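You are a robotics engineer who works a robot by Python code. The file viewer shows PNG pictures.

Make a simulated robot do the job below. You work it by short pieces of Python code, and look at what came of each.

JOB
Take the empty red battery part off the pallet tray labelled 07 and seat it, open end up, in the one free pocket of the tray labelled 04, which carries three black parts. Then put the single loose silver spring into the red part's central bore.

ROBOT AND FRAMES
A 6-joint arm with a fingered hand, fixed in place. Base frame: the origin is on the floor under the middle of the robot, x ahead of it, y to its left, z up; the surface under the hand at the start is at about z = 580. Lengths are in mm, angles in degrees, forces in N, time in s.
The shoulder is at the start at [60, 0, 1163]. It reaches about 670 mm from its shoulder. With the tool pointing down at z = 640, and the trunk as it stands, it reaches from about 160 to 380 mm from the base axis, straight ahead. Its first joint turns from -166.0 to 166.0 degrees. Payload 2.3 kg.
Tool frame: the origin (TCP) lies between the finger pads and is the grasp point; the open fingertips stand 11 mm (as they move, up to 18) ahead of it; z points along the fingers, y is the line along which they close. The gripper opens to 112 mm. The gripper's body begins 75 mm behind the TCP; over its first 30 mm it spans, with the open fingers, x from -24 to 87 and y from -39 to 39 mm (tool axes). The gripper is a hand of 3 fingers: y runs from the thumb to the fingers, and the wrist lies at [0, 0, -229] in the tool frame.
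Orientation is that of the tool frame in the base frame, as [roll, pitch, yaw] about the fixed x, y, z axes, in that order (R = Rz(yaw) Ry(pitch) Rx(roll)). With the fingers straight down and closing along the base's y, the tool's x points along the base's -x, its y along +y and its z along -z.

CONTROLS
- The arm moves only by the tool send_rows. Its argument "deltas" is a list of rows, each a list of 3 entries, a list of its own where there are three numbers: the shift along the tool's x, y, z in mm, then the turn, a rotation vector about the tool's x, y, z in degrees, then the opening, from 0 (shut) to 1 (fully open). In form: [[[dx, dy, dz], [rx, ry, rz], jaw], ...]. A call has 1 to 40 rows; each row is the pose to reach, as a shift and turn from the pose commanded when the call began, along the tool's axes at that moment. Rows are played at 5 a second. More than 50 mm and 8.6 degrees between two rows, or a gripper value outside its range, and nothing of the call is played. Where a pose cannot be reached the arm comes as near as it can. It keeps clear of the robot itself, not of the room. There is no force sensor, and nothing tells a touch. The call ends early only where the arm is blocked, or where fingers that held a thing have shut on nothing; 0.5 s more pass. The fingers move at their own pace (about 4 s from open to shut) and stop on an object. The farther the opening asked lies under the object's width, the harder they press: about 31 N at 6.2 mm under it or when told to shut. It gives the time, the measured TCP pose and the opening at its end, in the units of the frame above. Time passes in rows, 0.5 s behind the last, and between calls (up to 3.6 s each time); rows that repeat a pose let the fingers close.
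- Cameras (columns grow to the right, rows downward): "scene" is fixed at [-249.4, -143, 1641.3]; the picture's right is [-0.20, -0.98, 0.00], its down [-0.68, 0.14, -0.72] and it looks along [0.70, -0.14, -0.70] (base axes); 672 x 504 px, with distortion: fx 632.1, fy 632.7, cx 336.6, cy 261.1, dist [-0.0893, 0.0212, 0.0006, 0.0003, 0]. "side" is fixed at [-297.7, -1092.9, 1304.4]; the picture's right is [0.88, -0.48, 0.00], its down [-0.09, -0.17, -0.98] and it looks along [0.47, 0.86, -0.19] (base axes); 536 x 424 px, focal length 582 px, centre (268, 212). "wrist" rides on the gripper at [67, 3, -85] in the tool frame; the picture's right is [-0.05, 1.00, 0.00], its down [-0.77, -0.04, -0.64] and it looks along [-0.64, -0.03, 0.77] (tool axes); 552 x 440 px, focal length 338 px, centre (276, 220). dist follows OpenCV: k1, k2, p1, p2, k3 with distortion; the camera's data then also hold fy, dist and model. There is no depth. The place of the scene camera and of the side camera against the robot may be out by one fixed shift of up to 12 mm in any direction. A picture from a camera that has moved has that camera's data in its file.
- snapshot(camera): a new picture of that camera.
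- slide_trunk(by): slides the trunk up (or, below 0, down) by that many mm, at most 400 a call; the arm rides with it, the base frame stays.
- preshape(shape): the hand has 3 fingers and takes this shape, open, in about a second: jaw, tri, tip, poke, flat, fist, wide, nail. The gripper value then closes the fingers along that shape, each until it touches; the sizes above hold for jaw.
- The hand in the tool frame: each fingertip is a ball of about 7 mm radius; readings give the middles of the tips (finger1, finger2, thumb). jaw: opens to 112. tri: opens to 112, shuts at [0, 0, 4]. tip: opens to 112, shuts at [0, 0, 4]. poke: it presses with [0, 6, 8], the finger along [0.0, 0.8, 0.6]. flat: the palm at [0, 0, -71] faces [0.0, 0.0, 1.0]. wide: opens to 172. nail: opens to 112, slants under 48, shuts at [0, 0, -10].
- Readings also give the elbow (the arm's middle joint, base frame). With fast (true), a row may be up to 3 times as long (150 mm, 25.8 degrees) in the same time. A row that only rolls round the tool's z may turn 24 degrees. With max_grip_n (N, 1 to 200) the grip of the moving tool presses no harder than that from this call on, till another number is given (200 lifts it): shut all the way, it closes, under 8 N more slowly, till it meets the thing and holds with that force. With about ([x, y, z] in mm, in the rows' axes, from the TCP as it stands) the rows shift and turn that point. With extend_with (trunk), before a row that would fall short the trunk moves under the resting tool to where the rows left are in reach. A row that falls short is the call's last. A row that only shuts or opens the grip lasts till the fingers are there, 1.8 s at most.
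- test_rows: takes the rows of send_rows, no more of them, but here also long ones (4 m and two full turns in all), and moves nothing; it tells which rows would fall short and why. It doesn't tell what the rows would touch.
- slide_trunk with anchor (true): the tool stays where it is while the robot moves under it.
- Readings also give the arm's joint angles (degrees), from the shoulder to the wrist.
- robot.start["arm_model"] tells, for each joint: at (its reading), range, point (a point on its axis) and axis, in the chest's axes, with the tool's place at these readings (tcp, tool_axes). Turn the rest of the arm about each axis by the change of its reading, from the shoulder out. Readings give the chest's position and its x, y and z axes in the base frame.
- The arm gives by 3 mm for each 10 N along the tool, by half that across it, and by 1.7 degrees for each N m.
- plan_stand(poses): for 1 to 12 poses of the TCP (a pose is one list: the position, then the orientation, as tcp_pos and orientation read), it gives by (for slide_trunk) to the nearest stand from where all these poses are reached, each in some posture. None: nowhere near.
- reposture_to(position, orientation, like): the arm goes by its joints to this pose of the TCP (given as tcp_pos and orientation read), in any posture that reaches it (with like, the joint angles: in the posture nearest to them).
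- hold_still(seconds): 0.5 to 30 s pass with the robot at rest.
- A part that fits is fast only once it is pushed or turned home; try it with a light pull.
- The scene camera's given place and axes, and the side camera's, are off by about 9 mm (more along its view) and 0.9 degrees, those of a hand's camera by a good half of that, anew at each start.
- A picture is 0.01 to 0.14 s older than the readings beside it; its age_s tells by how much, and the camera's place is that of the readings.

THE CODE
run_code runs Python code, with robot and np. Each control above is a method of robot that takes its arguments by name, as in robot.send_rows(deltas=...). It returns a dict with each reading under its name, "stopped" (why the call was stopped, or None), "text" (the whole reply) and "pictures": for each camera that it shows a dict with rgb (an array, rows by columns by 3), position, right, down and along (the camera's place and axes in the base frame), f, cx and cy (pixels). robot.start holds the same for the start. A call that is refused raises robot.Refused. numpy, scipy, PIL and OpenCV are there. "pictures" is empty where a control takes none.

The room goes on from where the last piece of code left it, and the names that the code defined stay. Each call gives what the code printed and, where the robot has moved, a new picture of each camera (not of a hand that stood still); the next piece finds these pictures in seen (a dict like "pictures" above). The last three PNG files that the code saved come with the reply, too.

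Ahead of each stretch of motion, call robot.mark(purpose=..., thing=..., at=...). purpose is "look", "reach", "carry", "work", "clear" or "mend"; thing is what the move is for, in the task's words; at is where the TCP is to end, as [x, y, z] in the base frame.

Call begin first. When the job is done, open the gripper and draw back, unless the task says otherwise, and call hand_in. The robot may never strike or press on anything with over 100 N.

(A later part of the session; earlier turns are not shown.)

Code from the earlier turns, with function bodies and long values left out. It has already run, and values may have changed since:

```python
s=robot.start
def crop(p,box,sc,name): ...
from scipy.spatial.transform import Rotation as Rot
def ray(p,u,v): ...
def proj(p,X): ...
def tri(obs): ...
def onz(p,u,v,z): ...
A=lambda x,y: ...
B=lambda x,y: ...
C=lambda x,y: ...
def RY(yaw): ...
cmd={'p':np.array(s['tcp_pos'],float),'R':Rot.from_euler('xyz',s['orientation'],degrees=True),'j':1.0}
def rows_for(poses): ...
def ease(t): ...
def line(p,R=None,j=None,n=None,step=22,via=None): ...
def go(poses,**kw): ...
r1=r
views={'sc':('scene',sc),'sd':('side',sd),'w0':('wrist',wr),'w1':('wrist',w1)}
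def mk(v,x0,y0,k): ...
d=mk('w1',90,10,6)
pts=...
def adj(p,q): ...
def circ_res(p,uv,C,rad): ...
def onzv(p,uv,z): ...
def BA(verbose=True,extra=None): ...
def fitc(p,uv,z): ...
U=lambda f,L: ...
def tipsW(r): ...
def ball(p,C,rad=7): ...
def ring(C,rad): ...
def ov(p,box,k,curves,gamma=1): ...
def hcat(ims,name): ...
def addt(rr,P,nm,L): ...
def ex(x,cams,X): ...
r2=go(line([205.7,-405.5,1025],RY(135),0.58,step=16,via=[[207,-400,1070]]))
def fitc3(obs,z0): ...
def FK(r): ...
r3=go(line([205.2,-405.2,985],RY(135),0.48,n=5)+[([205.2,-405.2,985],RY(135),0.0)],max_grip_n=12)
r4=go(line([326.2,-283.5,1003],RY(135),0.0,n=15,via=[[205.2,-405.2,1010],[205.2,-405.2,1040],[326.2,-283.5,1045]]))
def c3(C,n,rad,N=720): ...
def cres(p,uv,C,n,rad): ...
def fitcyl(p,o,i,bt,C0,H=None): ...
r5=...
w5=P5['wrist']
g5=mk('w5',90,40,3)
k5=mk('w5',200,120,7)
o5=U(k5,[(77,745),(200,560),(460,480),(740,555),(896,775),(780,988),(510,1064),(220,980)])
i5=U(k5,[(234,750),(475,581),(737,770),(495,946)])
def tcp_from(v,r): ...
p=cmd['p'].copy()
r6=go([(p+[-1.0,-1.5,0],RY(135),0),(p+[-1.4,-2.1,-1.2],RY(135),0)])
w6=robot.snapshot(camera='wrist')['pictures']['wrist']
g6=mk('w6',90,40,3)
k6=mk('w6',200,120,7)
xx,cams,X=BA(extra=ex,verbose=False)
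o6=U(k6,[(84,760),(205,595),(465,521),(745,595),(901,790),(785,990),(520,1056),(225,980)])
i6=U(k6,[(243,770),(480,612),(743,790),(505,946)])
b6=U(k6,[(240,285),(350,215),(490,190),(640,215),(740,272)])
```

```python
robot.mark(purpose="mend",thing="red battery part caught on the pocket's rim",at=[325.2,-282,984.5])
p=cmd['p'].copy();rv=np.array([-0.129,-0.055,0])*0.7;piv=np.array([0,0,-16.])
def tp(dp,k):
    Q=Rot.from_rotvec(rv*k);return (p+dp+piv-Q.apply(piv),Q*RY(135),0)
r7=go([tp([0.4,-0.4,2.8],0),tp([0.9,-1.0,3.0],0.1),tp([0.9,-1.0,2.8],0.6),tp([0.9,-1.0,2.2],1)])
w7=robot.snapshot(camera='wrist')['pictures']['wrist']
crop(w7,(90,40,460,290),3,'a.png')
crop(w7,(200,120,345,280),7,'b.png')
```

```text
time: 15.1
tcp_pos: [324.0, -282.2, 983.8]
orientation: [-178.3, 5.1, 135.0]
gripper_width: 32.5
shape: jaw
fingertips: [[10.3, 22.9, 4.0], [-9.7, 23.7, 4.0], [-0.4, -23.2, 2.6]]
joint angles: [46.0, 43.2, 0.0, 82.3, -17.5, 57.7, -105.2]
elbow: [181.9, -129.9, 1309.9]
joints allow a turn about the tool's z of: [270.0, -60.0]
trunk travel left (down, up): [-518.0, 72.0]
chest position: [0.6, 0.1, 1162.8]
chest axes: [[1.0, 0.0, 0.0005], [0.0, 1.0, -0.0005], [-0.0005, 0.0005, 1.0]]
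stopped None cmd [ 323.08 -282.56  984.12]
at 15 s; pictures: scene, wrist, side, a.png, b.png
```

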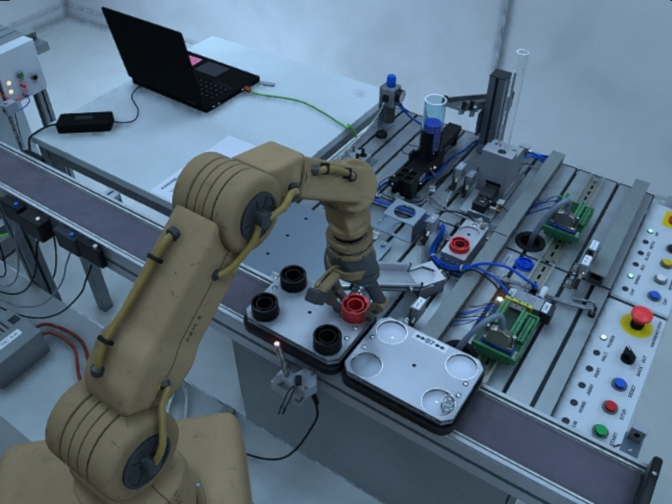

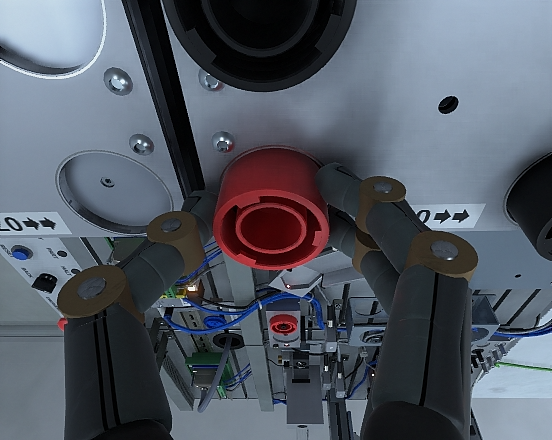

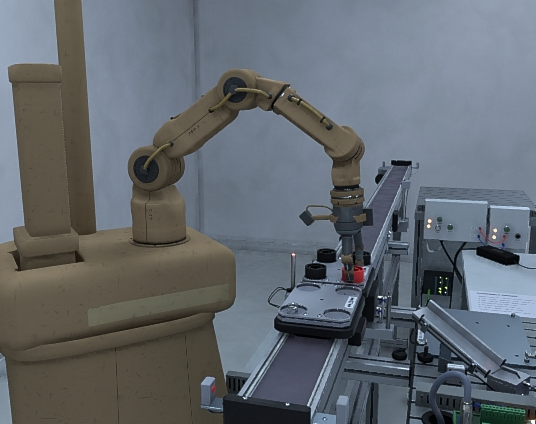

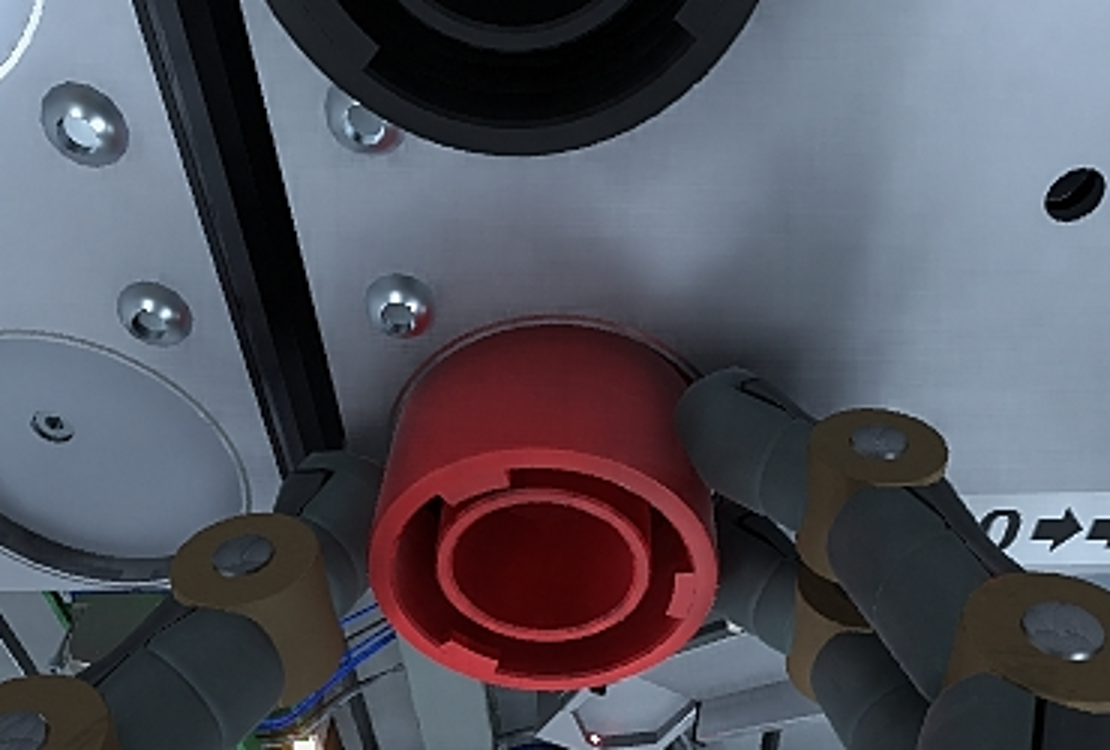

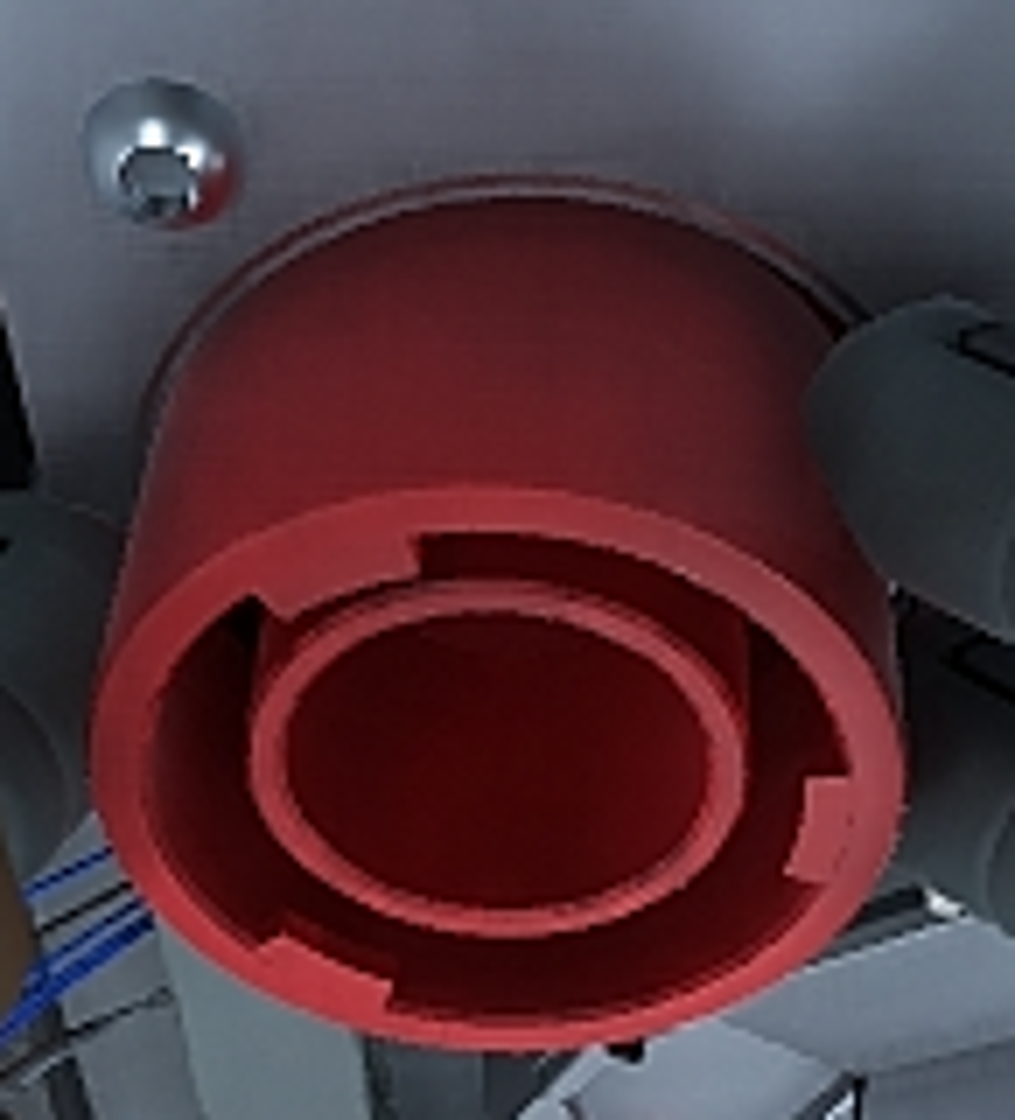

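```python
views['w7']=('wrist',w7);g7=mk('w7',90,40,3);k7=mk('w7',200,120,7)
for n,q in dict(hole04=(1075,194),s04a=(399,305),s07a=(155,314),s07b=(85,124),s_pk=(53,426)).items():pts[n].append(g7(*q))
xx,cams,X=BA(extra=ex,verbose=False);print(xx[12:66].reshape(-1,6),X['hole04'])
o7=U(k7,[(91,750),(212,570),(480,485),(750,565),(906,770),(790,980),(520,1052),(230,972)])
i7=U(k7,[(249,755),(490,584),(748,765),(505,937)])
fitcyl(cams['w7'],o7,i7,None,[326,-283,990])
print('pocket',fitc(cams['w7'],U(k7,[(140,400),(245,262),(370,195),(520,172),(660,193),(800,265)]),X['hole04'][2]))
sp=mk('w1',100,35,16);sp3=mk('w3',150,0,6)
st1=U(sp,[(145,550),(190,420),(310,366),(470,400),(580,520),(612,660),(560,800),(440,850),(290,795),(180,680)])
st3=U(sp3,[(100,5),(150,90),(230,157),(330,185),(420,160),(490,90),(530,10)])
print('spring top',fitc3([('w1',st1),('w3',st3)],980))
for z in(978,980,982,984,986):print(z,fitc(cams['w1'],st1,z),fitc(cams['w3'],st3,z))
sb1=U(sp,[(400,258),(490,245),(620,305),(710,400),(750,520),(735,630)])
print('spring bottom',fitc(cams['w1'],sb1,965))
crop(seen['side'],(295,235,385,315),11,'c.png')
```

```text
[[  1.09  -0.94 -11.14   0.08   0.21   0.01]
 [ -0.44  -0.03   0.1    0.01  -0.03  -0.01]
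 [ -0.04  -0.31  -0.42   0.01  -0.02   0.  ]
 [  0.66   0.24  -0.07  -0.05   0.06   0.03]
 [ -0.07   0.22   0.04  -0.01   0.    -0.01]
 [ -0.46  -0.1    0.17   0.03   0.    -0.02]
 [ -0.27  -0.15  -0.35   0.01  -0.04   0.01]
 [  0.59  -0.25   0.39   0.01   0.03   0.01]
 [  0.16   0.36  -0.01  -0.02  -0.    -0.01]] [ 340.2  -220.7   969.66]
top [ 326.07 -285.46  989.68] tilt [-1.04 -0.44] H 22.5 bottom [ 326.48 -285.29  967.18] rms 0.44
pocket (array([ 325.42, -283.49,   21.55]), 0.07)
spring top (array([ 148.99, -365.15,  983.51,    8.52]), np.float64(0.5079279602195002))
978 (array([ 148.24, -367.82,    8.57]), 0.21) (array([ 148.39, -365.98,    9.25]), 0.09)
980 (array([ 148.48, -366.82,    8.49]), 0.21) (array([ 148.55, -365.62,    9.06]), 0.09)
982 (array([ 148.73, -365.83,    8.41]), 0.21) (array([ 148.7 , -365.25,    8.87]), 0.09)
984 (array([ 148.98, -364.83,    8.33]), 0.21) (array([ 148.86, -364.88,    8.69]), 0.09)
986 (array([ 149.22, -363.84,    8.25]), 0.21) (array([ 149.02, -364.52,    8.5 ]), 0.08)
spring bottom (array([ 148.53, -366.42,    8.71]), 0.07)
at 15 s; pictures: c.png
```

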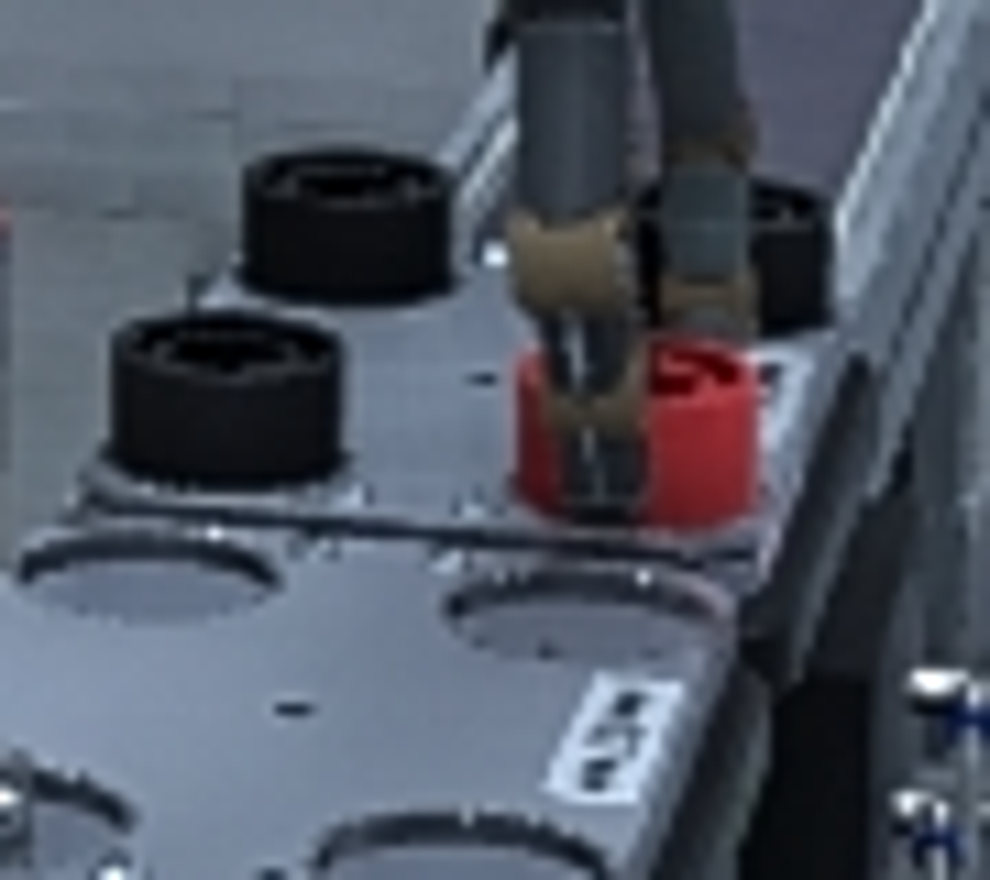

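```python
robot.mark(purpose="clear",thing="red battery part seated in tray 04",at=[324,-282.5,1015])
p=cmd['p'].copy();R0=cmd['R'];rv=(R0.inv()*RY(135)).as_rotvec()
r8=go([(p,R0,0.42),(p+[0,0,5],R0,0.42),(p+[0,0,17],R0*Rot.from_rotvec(rv*.3),0.42),(p+[-1,-.5,31],R0*Rot.from_rotvec(rv*.6),0.42)])
w8=r8['pictures'].get('wrist') if r8.get('pictures') else robot.snapshot(camera='wrist')['pictures']['wrist']
cmd['p']=cmd['p']+np.array([0.9,-0.6,-0.5])
robot.mark(purpose="reach",thing="loose silver spring",at=[147.6,-366.6,983])
r9=go(line([147.6,-366.6,1003],RY(135),0.30,n=12,via=[[290,-300,1040],[147.6,-366.6,1050]]))
crop(w8,(90,0,460,290),3,'a.png')
```

```text
time: 17.1
tcp_pos: [322.8, -284.2, 1014.1]
orientation: [-179.5, 2.2, 135.0]
gripper_width: 47.1
shape: jaw
fingertips: [[10.1, 31.2, 4.9], [-9.5, 29.8, 3.7], [-0.6, -30.3, 3.3]]
joint angles: [46.9, 42.6, 0.0, 74.3, -20.5, 71.6, -111.3]
elbow: [182.0, -129.8, 1311.8]
joints allow a turn about the tool's z of: [280.0, -60.0]
trunk travel left (down, up): [-518.0, 72.0]
chest position: [0.6, -0.2, 1162.7]
chest axes: [[1.0, 0.0, 0.0005], [0.0, 1.0, -0.0002], [-0.0005, 0.0002, 1.0]]
stopped None cmd [ 322.08 -283.06 1015.12]
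time: 20.0
tcp_pos: [145.3, -366.2, 1001.6]
orientation: [179.6, 0.1, 134.7]
gripper_width: 34.7
shape: jaw
fingertips: [[9.3, 24.1, 4.7], [-10.5, 24.5, 4.2], [0.0, -24.6, 3.1]]
joint angles: [76.7, 43.2, 0.0, 76.6, -19.4, 70.9, -141.2]
elbow: [102.3, -173.6, 1309.1]
joints allow a turn about the tool's z of: [310.0, -30.0]
trunk travel left (down, up): [-518.0, 72.0]
chest position: [-1.3, -0.8, 1162.1]
chest axes: [[1.0, 0.0, 0.001], [0.0, 1.0, 0.0001], [-0.001, -0.0001, 1.0]]
stopped None cmd [ 147.6 -366.6 1003. ]
at 20 s; pictures: scene, wrist, side, a.png
```

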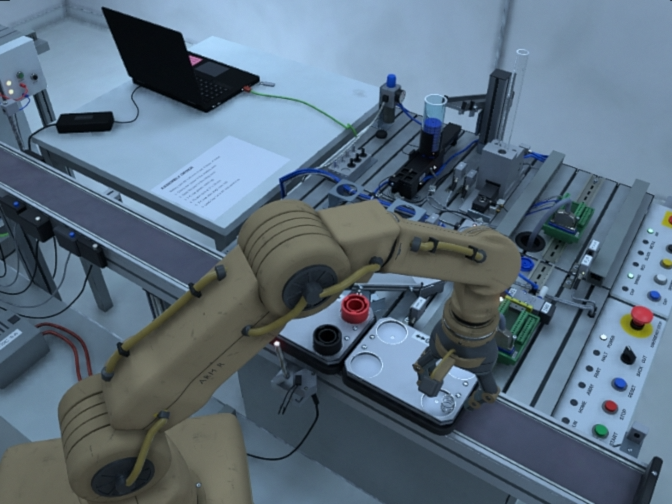

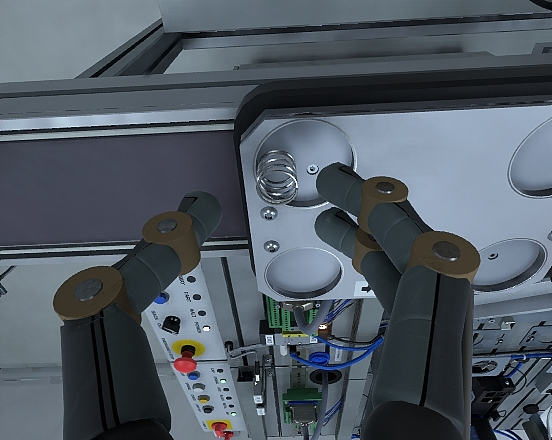

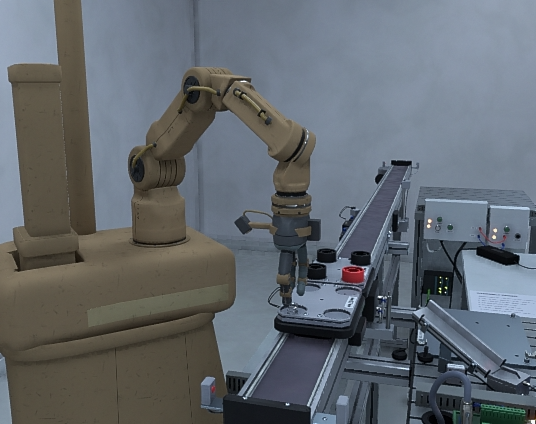

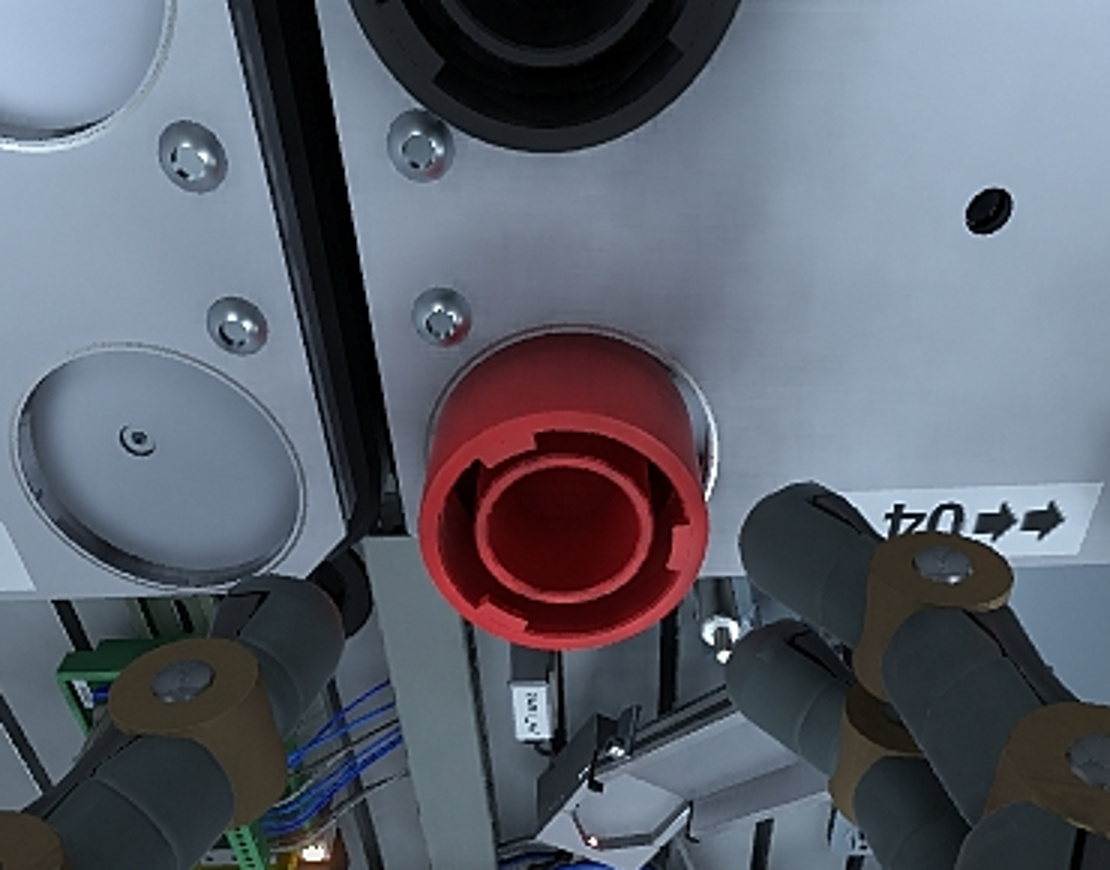

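```python
P9=dict(seen);w9=P9['wrist']
crop(w9,(235,110,365,300),6,'a.png')
ov(w8,(220,100,340,225),8,[],.6).save('b.png')
crop(w9,(248,140,308,212),14,'c.png')
```

```text
at 20 s; pictures: a.png, b.png, c.png
```

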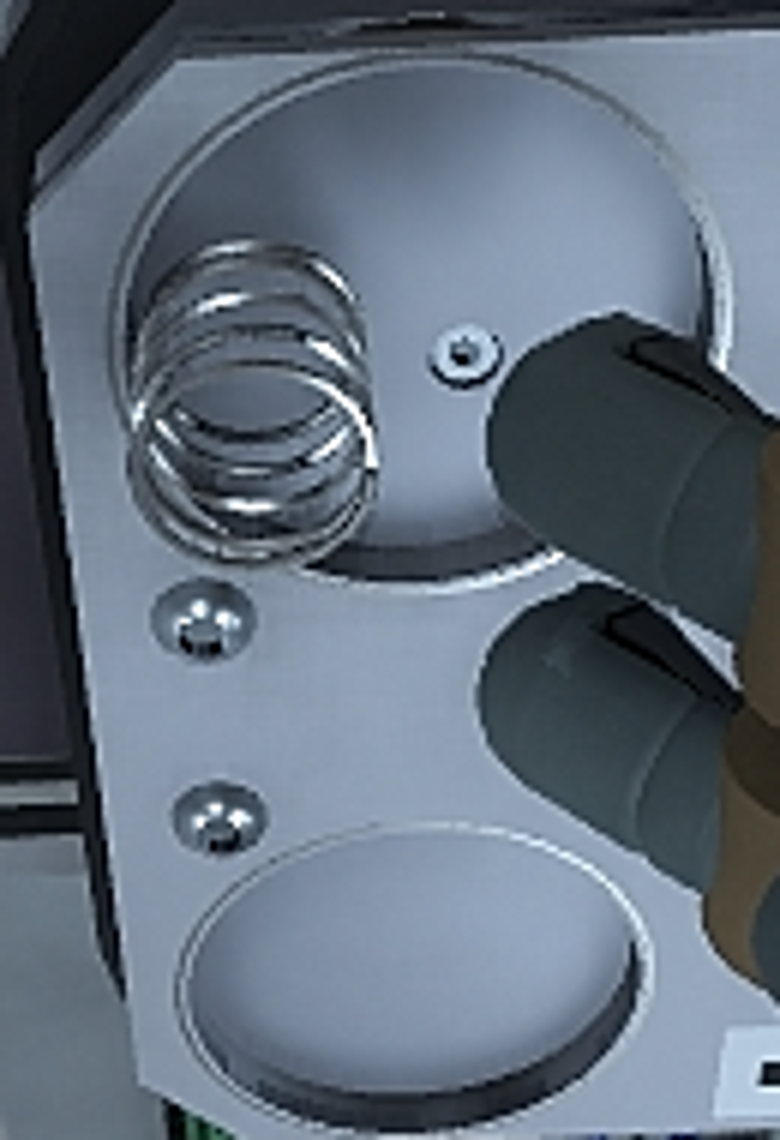

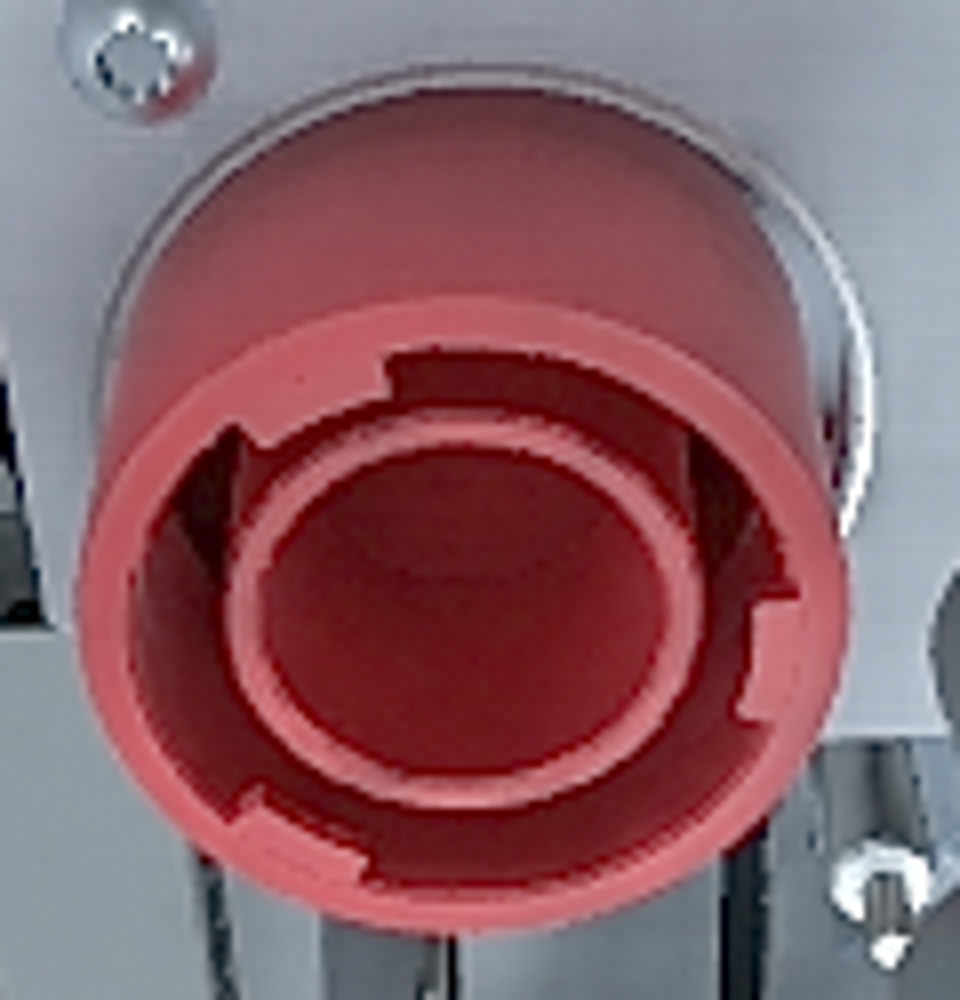

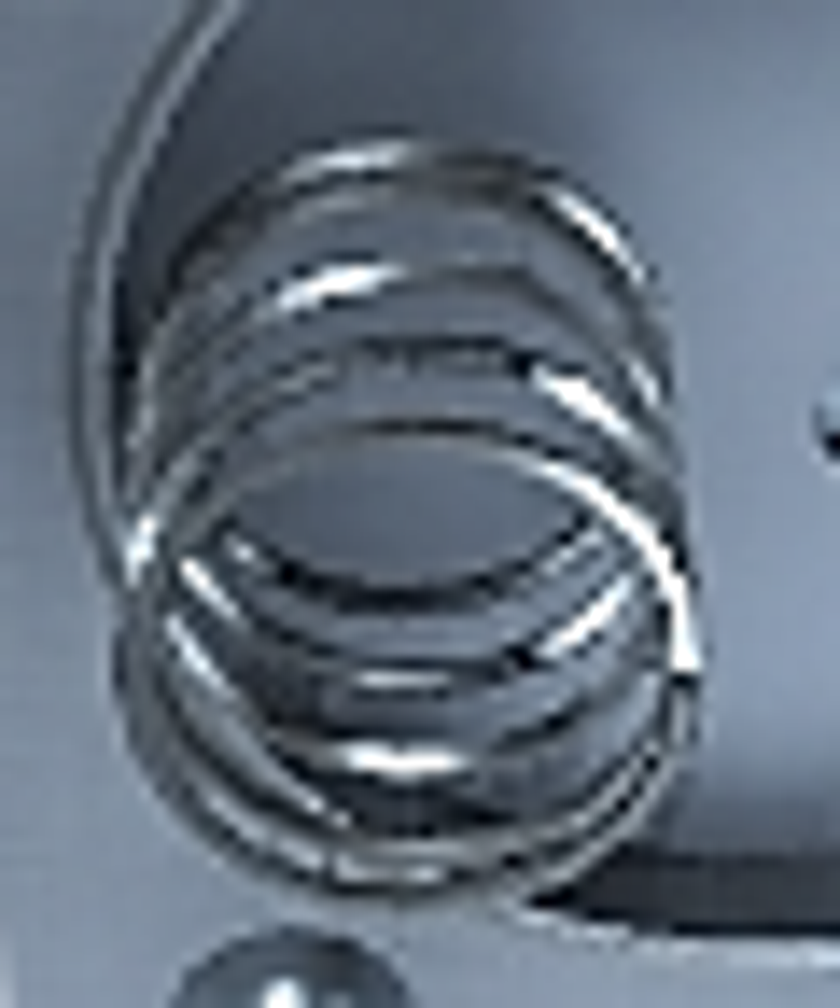

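```python
views['w8']=('wrist',w8);g8=mk('w8',90,0,3);k8=mk('w8',220,100,8)
for n,q in dict(hole04=(989,211),s04a=(442,317),s04b=(420,146),s07a=(237,325),s07b=(193,156),s_pk=(137,440)).items():pts[n].append(g8(*q))
views['w9']=('wrist',w9);g9=mk('w9',235,110,6);k9=mk('w9',248,140,14)
pts['s07d'].append(g9(204,619));pts['s07c'].append(g9(220,818));pts['s_pk2']=[d(419,346),g9(465,354)];pts['s_pk'].append(('w9',493,256))
xx,cams,X=BA(extra=ex,verbose=False);print(xx[12:78].reshape(-1,6),X['hole04'],X['s_pk2'],X['s07d'])
o8=U(k8,[(77,610),(190,392),(460,295),(735,385),(850,600),(740,838),(465,935),(195,845)]);i8=U(k8,[(226,608),(462,411),(705,605),(465,810)])
fitcyl(cams['w8'],o8,i8,None,[326,-283,990])
print('bore',fitc(cams['w8'],U(k8,[(262,610),(462,445),(668,607),(465,775)]),987.4))
print('pocket',fitc(cams['w8'],U(k8,[(100,370),(210,172),(350,85),(490,63),(640,90),(790,190),(877,410)]),X['hole04'][2]))
for z in(966,968,970,972):print('bore floor',z,onz(cams['w8'],*k8(465,577)[1:],z))
st9=U(k9,[(110,660),(200,490),(410,420),(620,485),(702,660),(620,835),(400,902),(195,830)])
print('spring top',fitc3([('w1',st1),('w3',st3),('w9',st9)],983))
for z in(982,983,984):print(z,fitc(cams['w9'],st9,z))
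print('bottom',fitc(cams['w9'],U(k9,[(130,380),(210,215),(400,140),(590,195),(670,370),(400,615)]),X['s_pk2'][2]+.7))
print(tcp_from('w9',r9),FK(r9))
```

```text
[[  1.15  -0.79 -11.02   0.14   0.23  -0.09]
 [ -0.39  -0.1    0.11   0.02  -0.02   0.  ]
 [ -0.1   -0.21  -0.48  -0.    -0.03   0.01]
 [  0.48   0.4   -0.16  -0.06   0.06   0.03]
 [ -0.27   0.3    0.03  -0.01  -0.01  -0.01]
 [ -0.46  -0.23   0.19   0.03  -0.    -0.02]
 [ -0.29  -0.3   -0.32   0.02  -0.04   0.02]
 [  0.58  -0.39   0.41   0.01   0.03   0.02]
 [  0.15   0.2   -0.    -0.01  -0.01  -0.  ]
 [ -0.23   1.15  -0.12  -0.04   0.01  -0.05]
 [  0.73  -0.5    0.19   0.04   0.03  -0.02]] [ 340.18 -220.63  969.43] [ 161.59 -356.67  964.08] [ 160.93 -385.11  969.77]
top [ 326.16 -284.96  988.25] tilt [0.48 0.28] H 22.5 bottom [ 325.97 -285.07  965.75] rms 0.1
bore (array([ 325.41, -284.14,   10.38]), 0.13)
pocket (array([ 326.37, -283.37,   21.99]), 0.08)
bore floor 966 [ 333.3  -292.75  966.  ]
bore floor 968 [ 332.4  -291.78  968.  ]
bore floor 970 [ 331.5 -290.8  970. ]
bore floor 972 [ 330.61 -289.82  972.  ]
spring top (array([ 148.85, -366.05,  981.62,    8.55]), np.float64(0.6053979236203287))
982 (array([ 148.49, -365.97,    8.44]), 0.11)
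983 (array([ 148.03, -365.48,    8.37]), 0.1)
984 (array([ 147.57, -364.99,    8.29]), 0.1)
bottom (array([ 148.95, -366.53,    8.6 ]), 0.12)
[ 145.67 -365.43 1001.08] [ 147.09 -367.34 1001.27]
at 20 s; pictures: none, as the robot has not moved
```

```python
cmd['p']=np.array([145.6,-365.8,1001.0])
robot.mark(purpose="reach",thing="loose silver spring",at=[147,-366.8,982.5])
r10=go(line([147.0,-366.8,982.6],RY(135),0.24,n=4))
w10=robot.snapshot(camera='wrist')['pictures']['wrist']
crop(w10,(190,120,390,320),5,'a.png')
```

```text
time: 21.9
tcp_pos: [148.0, -367.0, 983.0]
orientation: [179.7, 0.2, 134.7]
gripper_width: 28.2
shape: jaw
fingertips: [[9.7, 19.2, 4.0], [-10.0, 18.7, 3.4], [-0.2, -20.8, 2.5]]
joint angles: [76.5, 45.5, 0.0, 77.5, -18.1, 66.9, -139.6]
elbow: [103.5, -177.9, 1302.8]
joints allow a turn about the tool's z of: [310.0, -30.0]
trunk travel left (down, up): [-518.0, 72.0]
chest position: [-1.2, -0.8, 1162.1]
chest axes: [[1.0, 0.0, 0.001], [0.0, 1.0, 0.0001], [-0.001, -0.0001, 1.0]]
stopped None cmd [ 147.  -366.8  982.6]
at 22 s; pictures: scene, wrist, side, a.png
```

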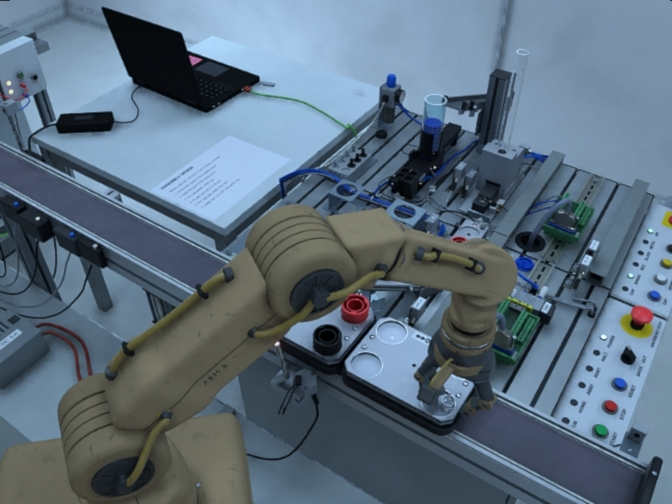

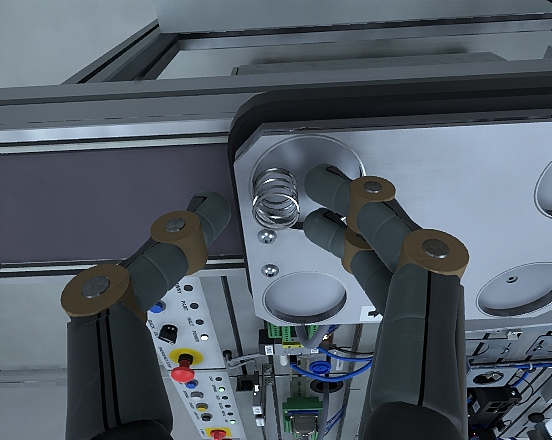

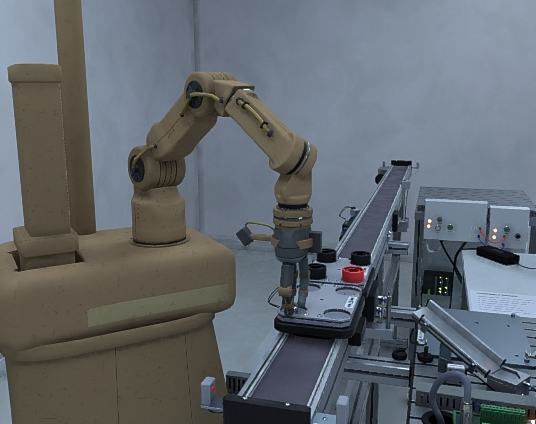

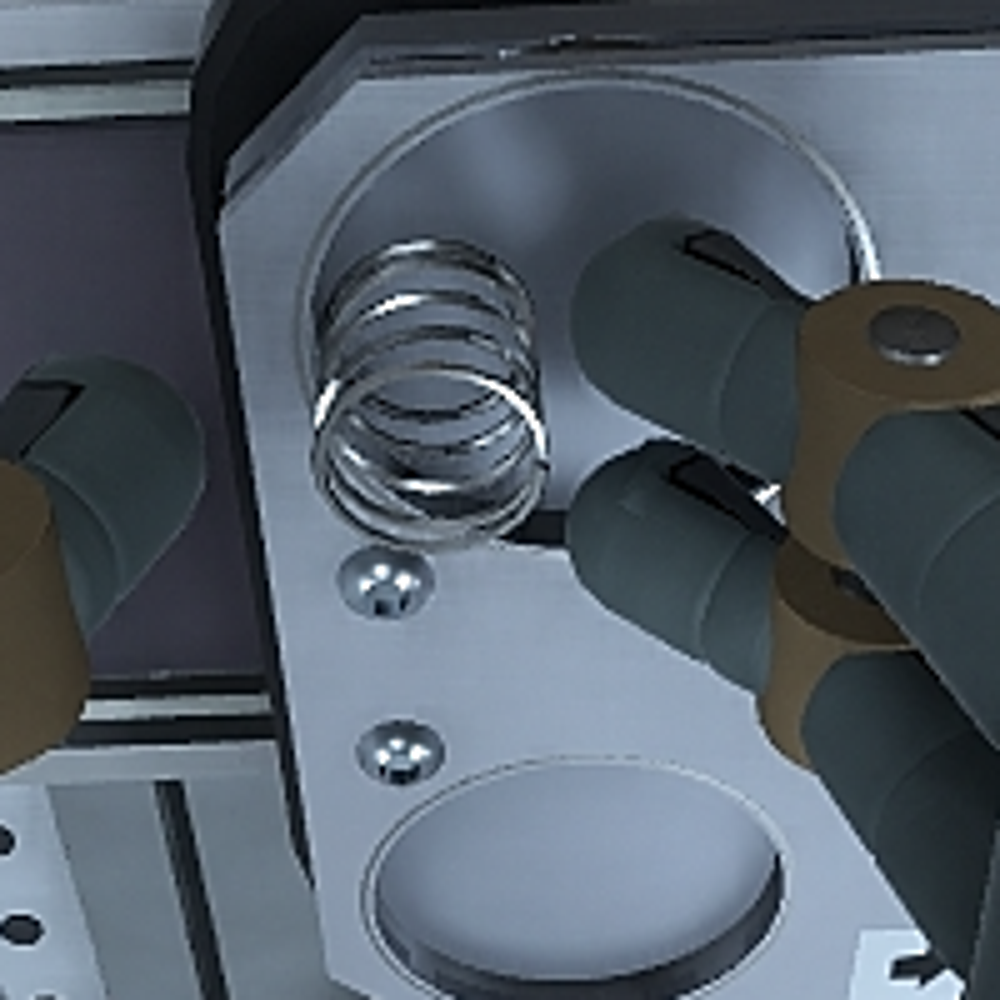

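```python
p=cmd['p']+[0.6,0.6,-0.4]
r11=go([(p,RY(135),0.19),(p,RY(135),0.0),(p,RY(135),0.0)],max_grip_n=5)
w11=robot.snapshot(camera='wrist')['pictures']['wrist']
crop(w11,(190,120,390,320),5,'a.png')
```

```text
time: 24.2
tcp_pos: [148.9, -367.6, 983.6]
orientation: [179.7, 0.1, 134.7]
gripper_width: 8.9
shape: jaw
fingertips: [[10.5, 10.8, 4.0], [-10.6, 9.7, 3.8], [0.2, -11.8, 3.3]]
joint angles: [76.3, 45.7, 0.0, 77.2, -18.2, 67.2, -139.5]
elbow: [102.4, -179.6, 1303.5]
joints allow a turn about the tool's z of: [310.0, -30.0]
trunk travel left (down, up): [-518.0, 72.0]
chest position: [-1.2, -0.8, 1162.1]
chest axes: [[1.0, 0.0, 0.001], [0.0, 1.0, 0.0001], [-0.001, -0.0001, 1.0]]
stopped None cmd [ 147.6 -366.2  982.2]
at 24 s; pictures: scene, wrist, side, a.png
```

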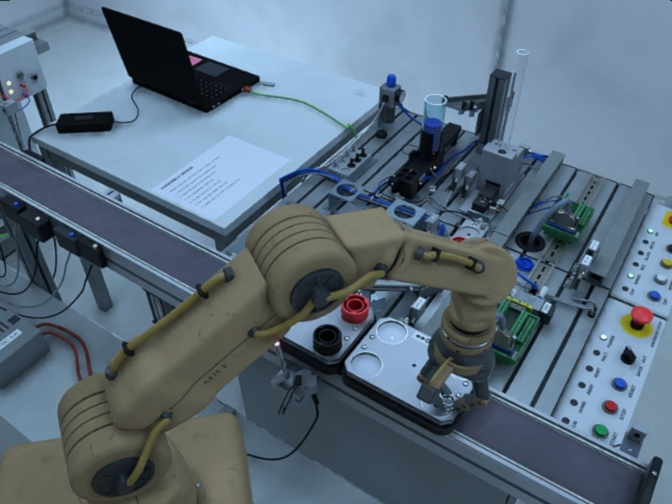

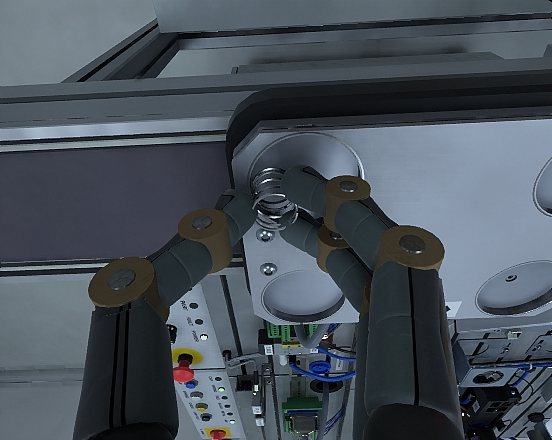

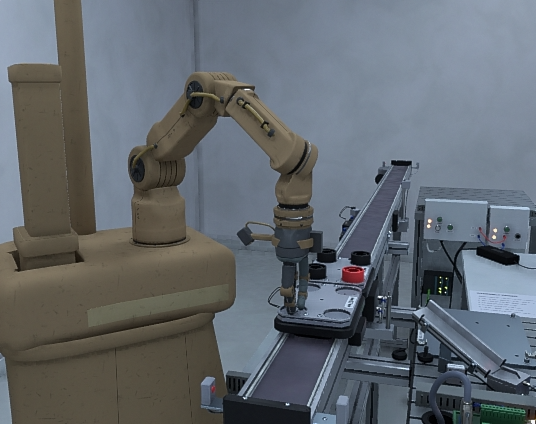

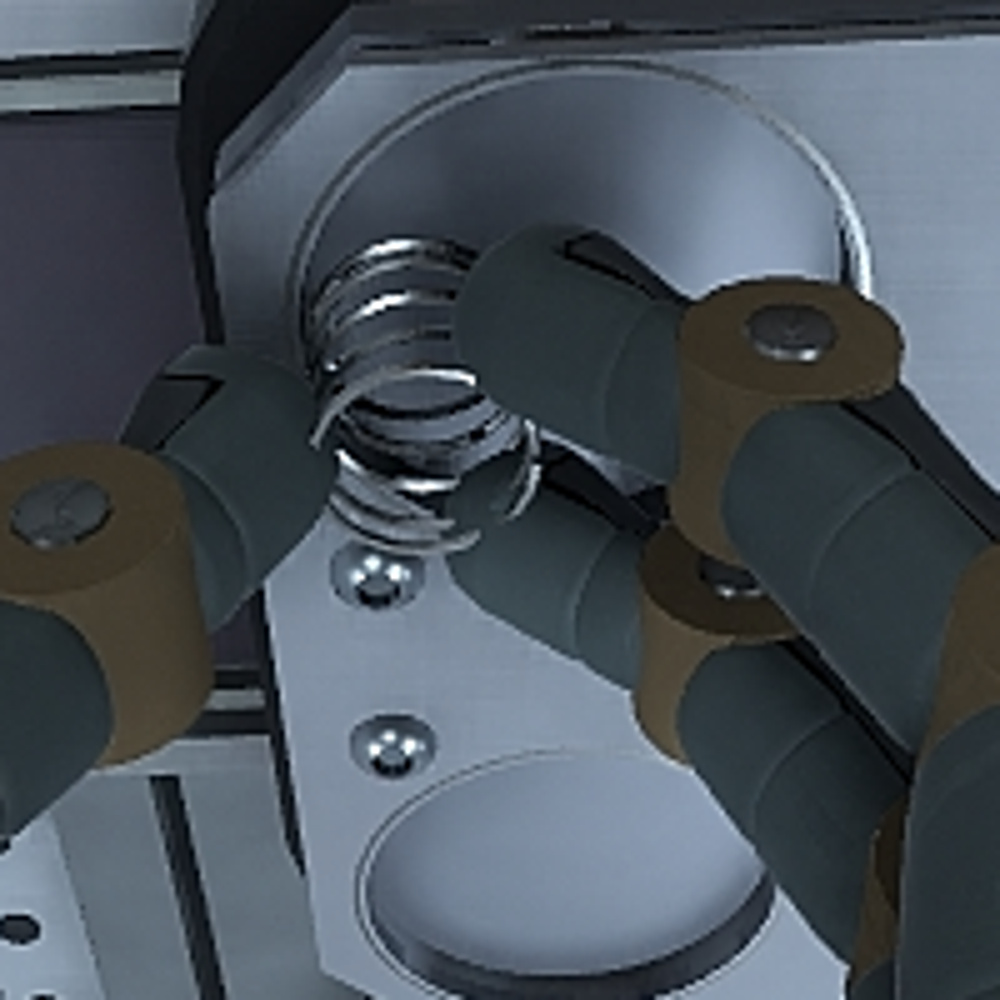

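```python
robot.mark(purpose="carry",thing="silver spring to the red part's central bore",at=[326,-285.8,1001])
p=cmd['p'].copy()
r12=go(line([323.8,-284.6,1011.5],RY(135),0.0,n=18,via=[p+[0,0,30],p+[0,0,62],[300,-295,1040],[323.8,-284.6,1045]]))
w12=robot.snapshot(camera='wrist')['pictures']['wrist']
crop(w12,(90,0,460,290),3,'a.png')
ov(w12,(215,105,335,240),8,[],.7).save('b.png')
```

```text
time: 28.0
tcp_pos: [326.7, -284.6, 1013.9]
orientation: [179.7, 0.1, 134.7]
gripper_width: 8.2
shape: jaw
fingertips: [[10.5, 10.8, 4.0], [-10.6, 9.7, 3.8], [0.2, -11.8, 3.3]]
joint angles: [47.1, 46.2, 0.0, 67.3, -22.1, 78.5, -114.1]
elbow: [187.6, -134.7, 1299.5]
joints allow a turn about the tool's z of: [280.0, -50.0]
trunk travel left (down, up): [-518.0, 72.0]
chest position: [-0.9, 0.5, 1162.4]
chest axes: [[1.0, 0.0, 0.0005], [0.0, 1.0, -0.0002], [-0.0005, 0.0002, 1.0]]
stopped None cmd [ 323.8 -284.6 1011.5]
at 28 s; pictures: scene, wrist, side, a.png, b.png
```

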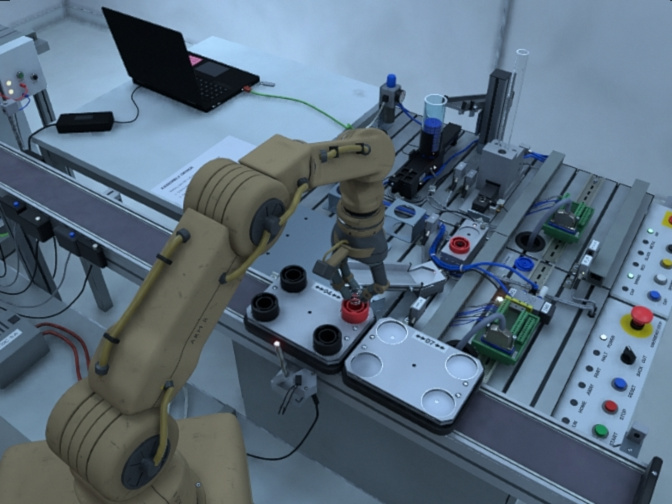

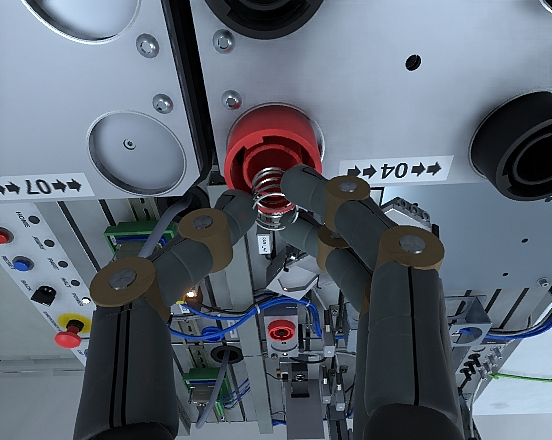

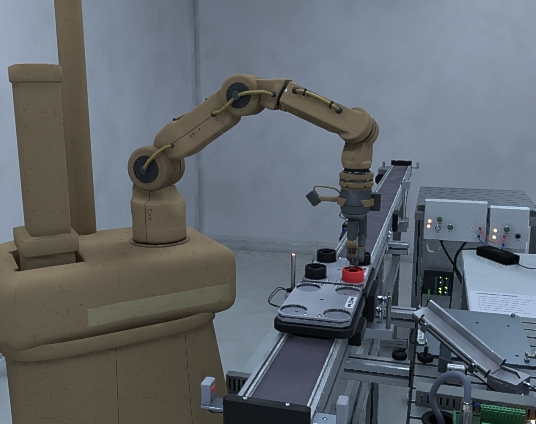

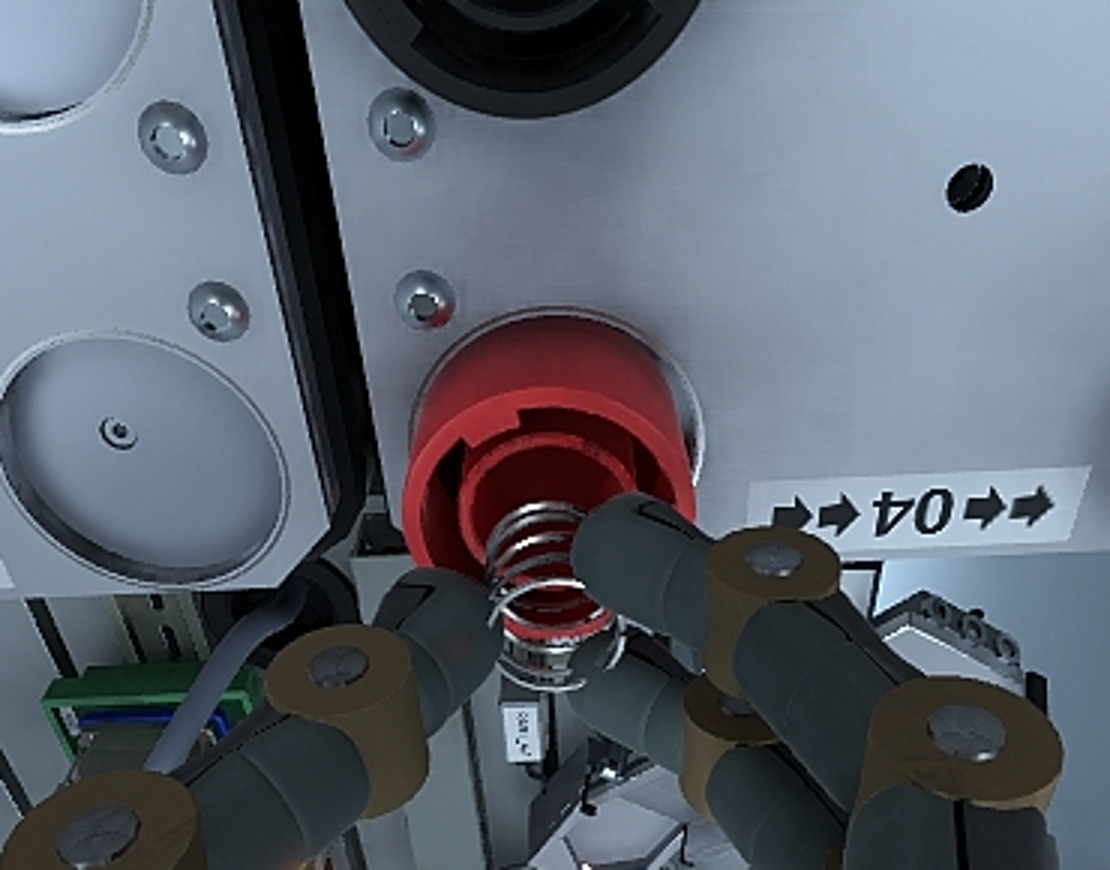

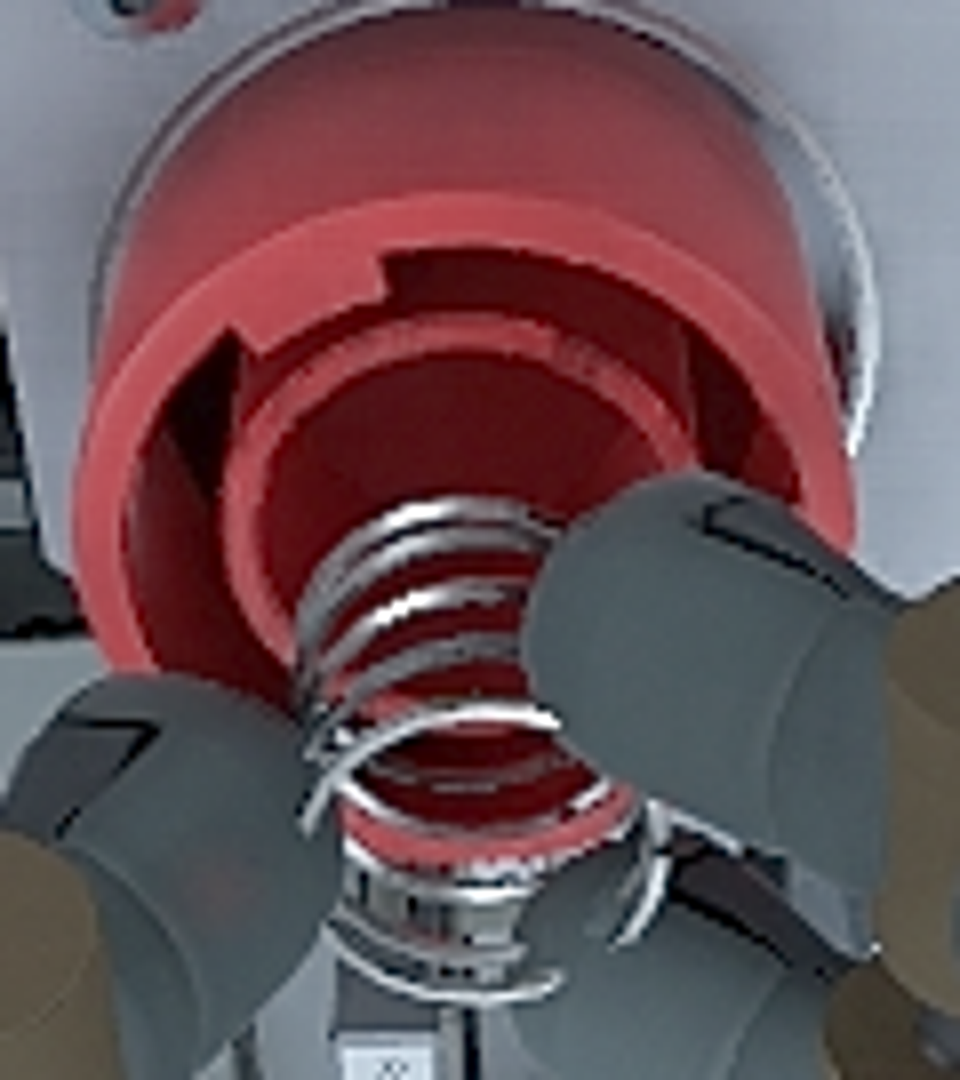

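```python
views['w10']=('wrist',w10);g10=mk('w10',190,120,5);pts['s07d'].append(g10(385,582));pts['s07c'].append(g10(401,752));pts['s_pk'].append(('w10',512,279))
views['w11']=('wrist',w11);g11=mk('w11',190,120,5);pts['s07d'].append(g11(377,575));pts['s07c'].append(g11(393,746));pts['s_pk'].append(('w11',511,278))
views['w12']=('wrist',w12);g12=mk('w12',90,0,3);k12=mk('w12',215,105,8)
for n,q in dict(hole04=(970,188),s04a=(425,299),s04b=(401,124),s07a=(218,311),s07b=(173,137),s_pk=(118,432)).items():pts[n].append(g12(*q))
xx,cams,X=BA(extra=ex,verbose=False)
for v,rr in(('w10',r10),('w11',r11),('w12',r12)):print(tcp_from(v,rr),rr['tcp_pos'])
o12=U(k12,[(72,510),(185,293),(460,192),(740,283),(858,510),(110,660)])
print('red top',fitc(cams['w12'],o12,988.3),fitc(cams['w8'],o8,988.3))
print('bore',fitc(cams['w12'],U(k12,[(260,510),(320,395),(460,350),(600,390),(660,470),(290,610)]),986.4))
sb12=U(k12,[(290,650),(335,548),(460,495),(560,518),(465,792)]);st12=U(k12,[(303,825),(370,735),(480,700),(672,850),(625,948),(480,1005),(340,950)])
for z in(993,994,995,996,997):print('sb',z,fitc(cams['w12'],sb12,z))
for z in(1011,1012,1013,1014):print('st',z,fitc(cams['w12'],st12,z))
sb10=U(g10,[(322,335),(355,270),(428,238),(500,262),(535,330),(430,423)]);st10=U(g10,[(310,455),(345,392),(430,362),(515,390),(552,455),(515,528),(430,552),(345,525)])
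for z in (964,965,966):print('sb10',z,fitc(cams['w10'],sb10,z))
for z in (981,982,983):print('st10',z,fitc(cams['w10'],st10,z))
p=adj(seen['side'],xx[6:12]);ov(p,(330,240,378,288),18,[ring([326.1,-284.9,988.3],20)],.8).save('a.png')
p=adj(seen['scene'],xx[:6]);ov(p,(328,278,384,330),16,[ring([326.1,-284.9,988.3],20),ring([326.1,-284.9,995],8.5),ring([326.1,-284.9,1012.5],8.5)],.8).save('b.png')
```

```text
[ 148.4  -367.13  984.45] [148.0, -367.0, 983.0]
[ 148.93 -367.99  983.5 ] [148.9, -367.6, 983.6]
[ 325.89 -284.49 1013.8 ] [326.7, -284.6, 1013.9]
red top (array([ 326.4 , -284.88,   19.95]), 0.11) (array([ 326.28, -285.02,   19.93]), 0.05)
bore (array([ 325.99, -284.64,   10.5 ]), 0.11)
sb 993 (array([ 328.08, -286.73,    8.91]), 0.05)
sb 994 (array([ 327.64, -286.23,    8.83]), 0.05)
sb 995 (array([ 327.2 , -285.73,    8.75]), 0.05)
sb 996 (array([ 326.75, -285.24,    8.67]), 0.05)
sb 997 (array([ 326.31, -284.74,    8.6 ]), 0.05)
st 1011 (array([ 328.18, -285.69,    8.51]), 0.14)
st 1012 (array([ 327.65, -285.11,    8.42]), 0.14)
st 1013 (array([ 327.12, -284.53,    8.33]), 0.14)
st 1014 (array([ 326.6 , -283.95,    8.24]), 0.14)
sb10 964 (array([ 149.38, -366.71,    8.58]), 0.19)
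sb10 965 (array([ 148.92, -366.22,    8.5 ]), 0.18)
sb10 966 (array([ 148.47, -365.72,    8.42]), 0.18)
st10 981 (array([ 149.01, -366.28,    8.63]), 0.07)
st10 982 (array([ 148.47, -365.7 ,    8.54]), 0.07)
st10 983 (array([ 147.94, -365.12,    8.45]), 0.07)
at 28 s; pictures: a.png, b.png
```

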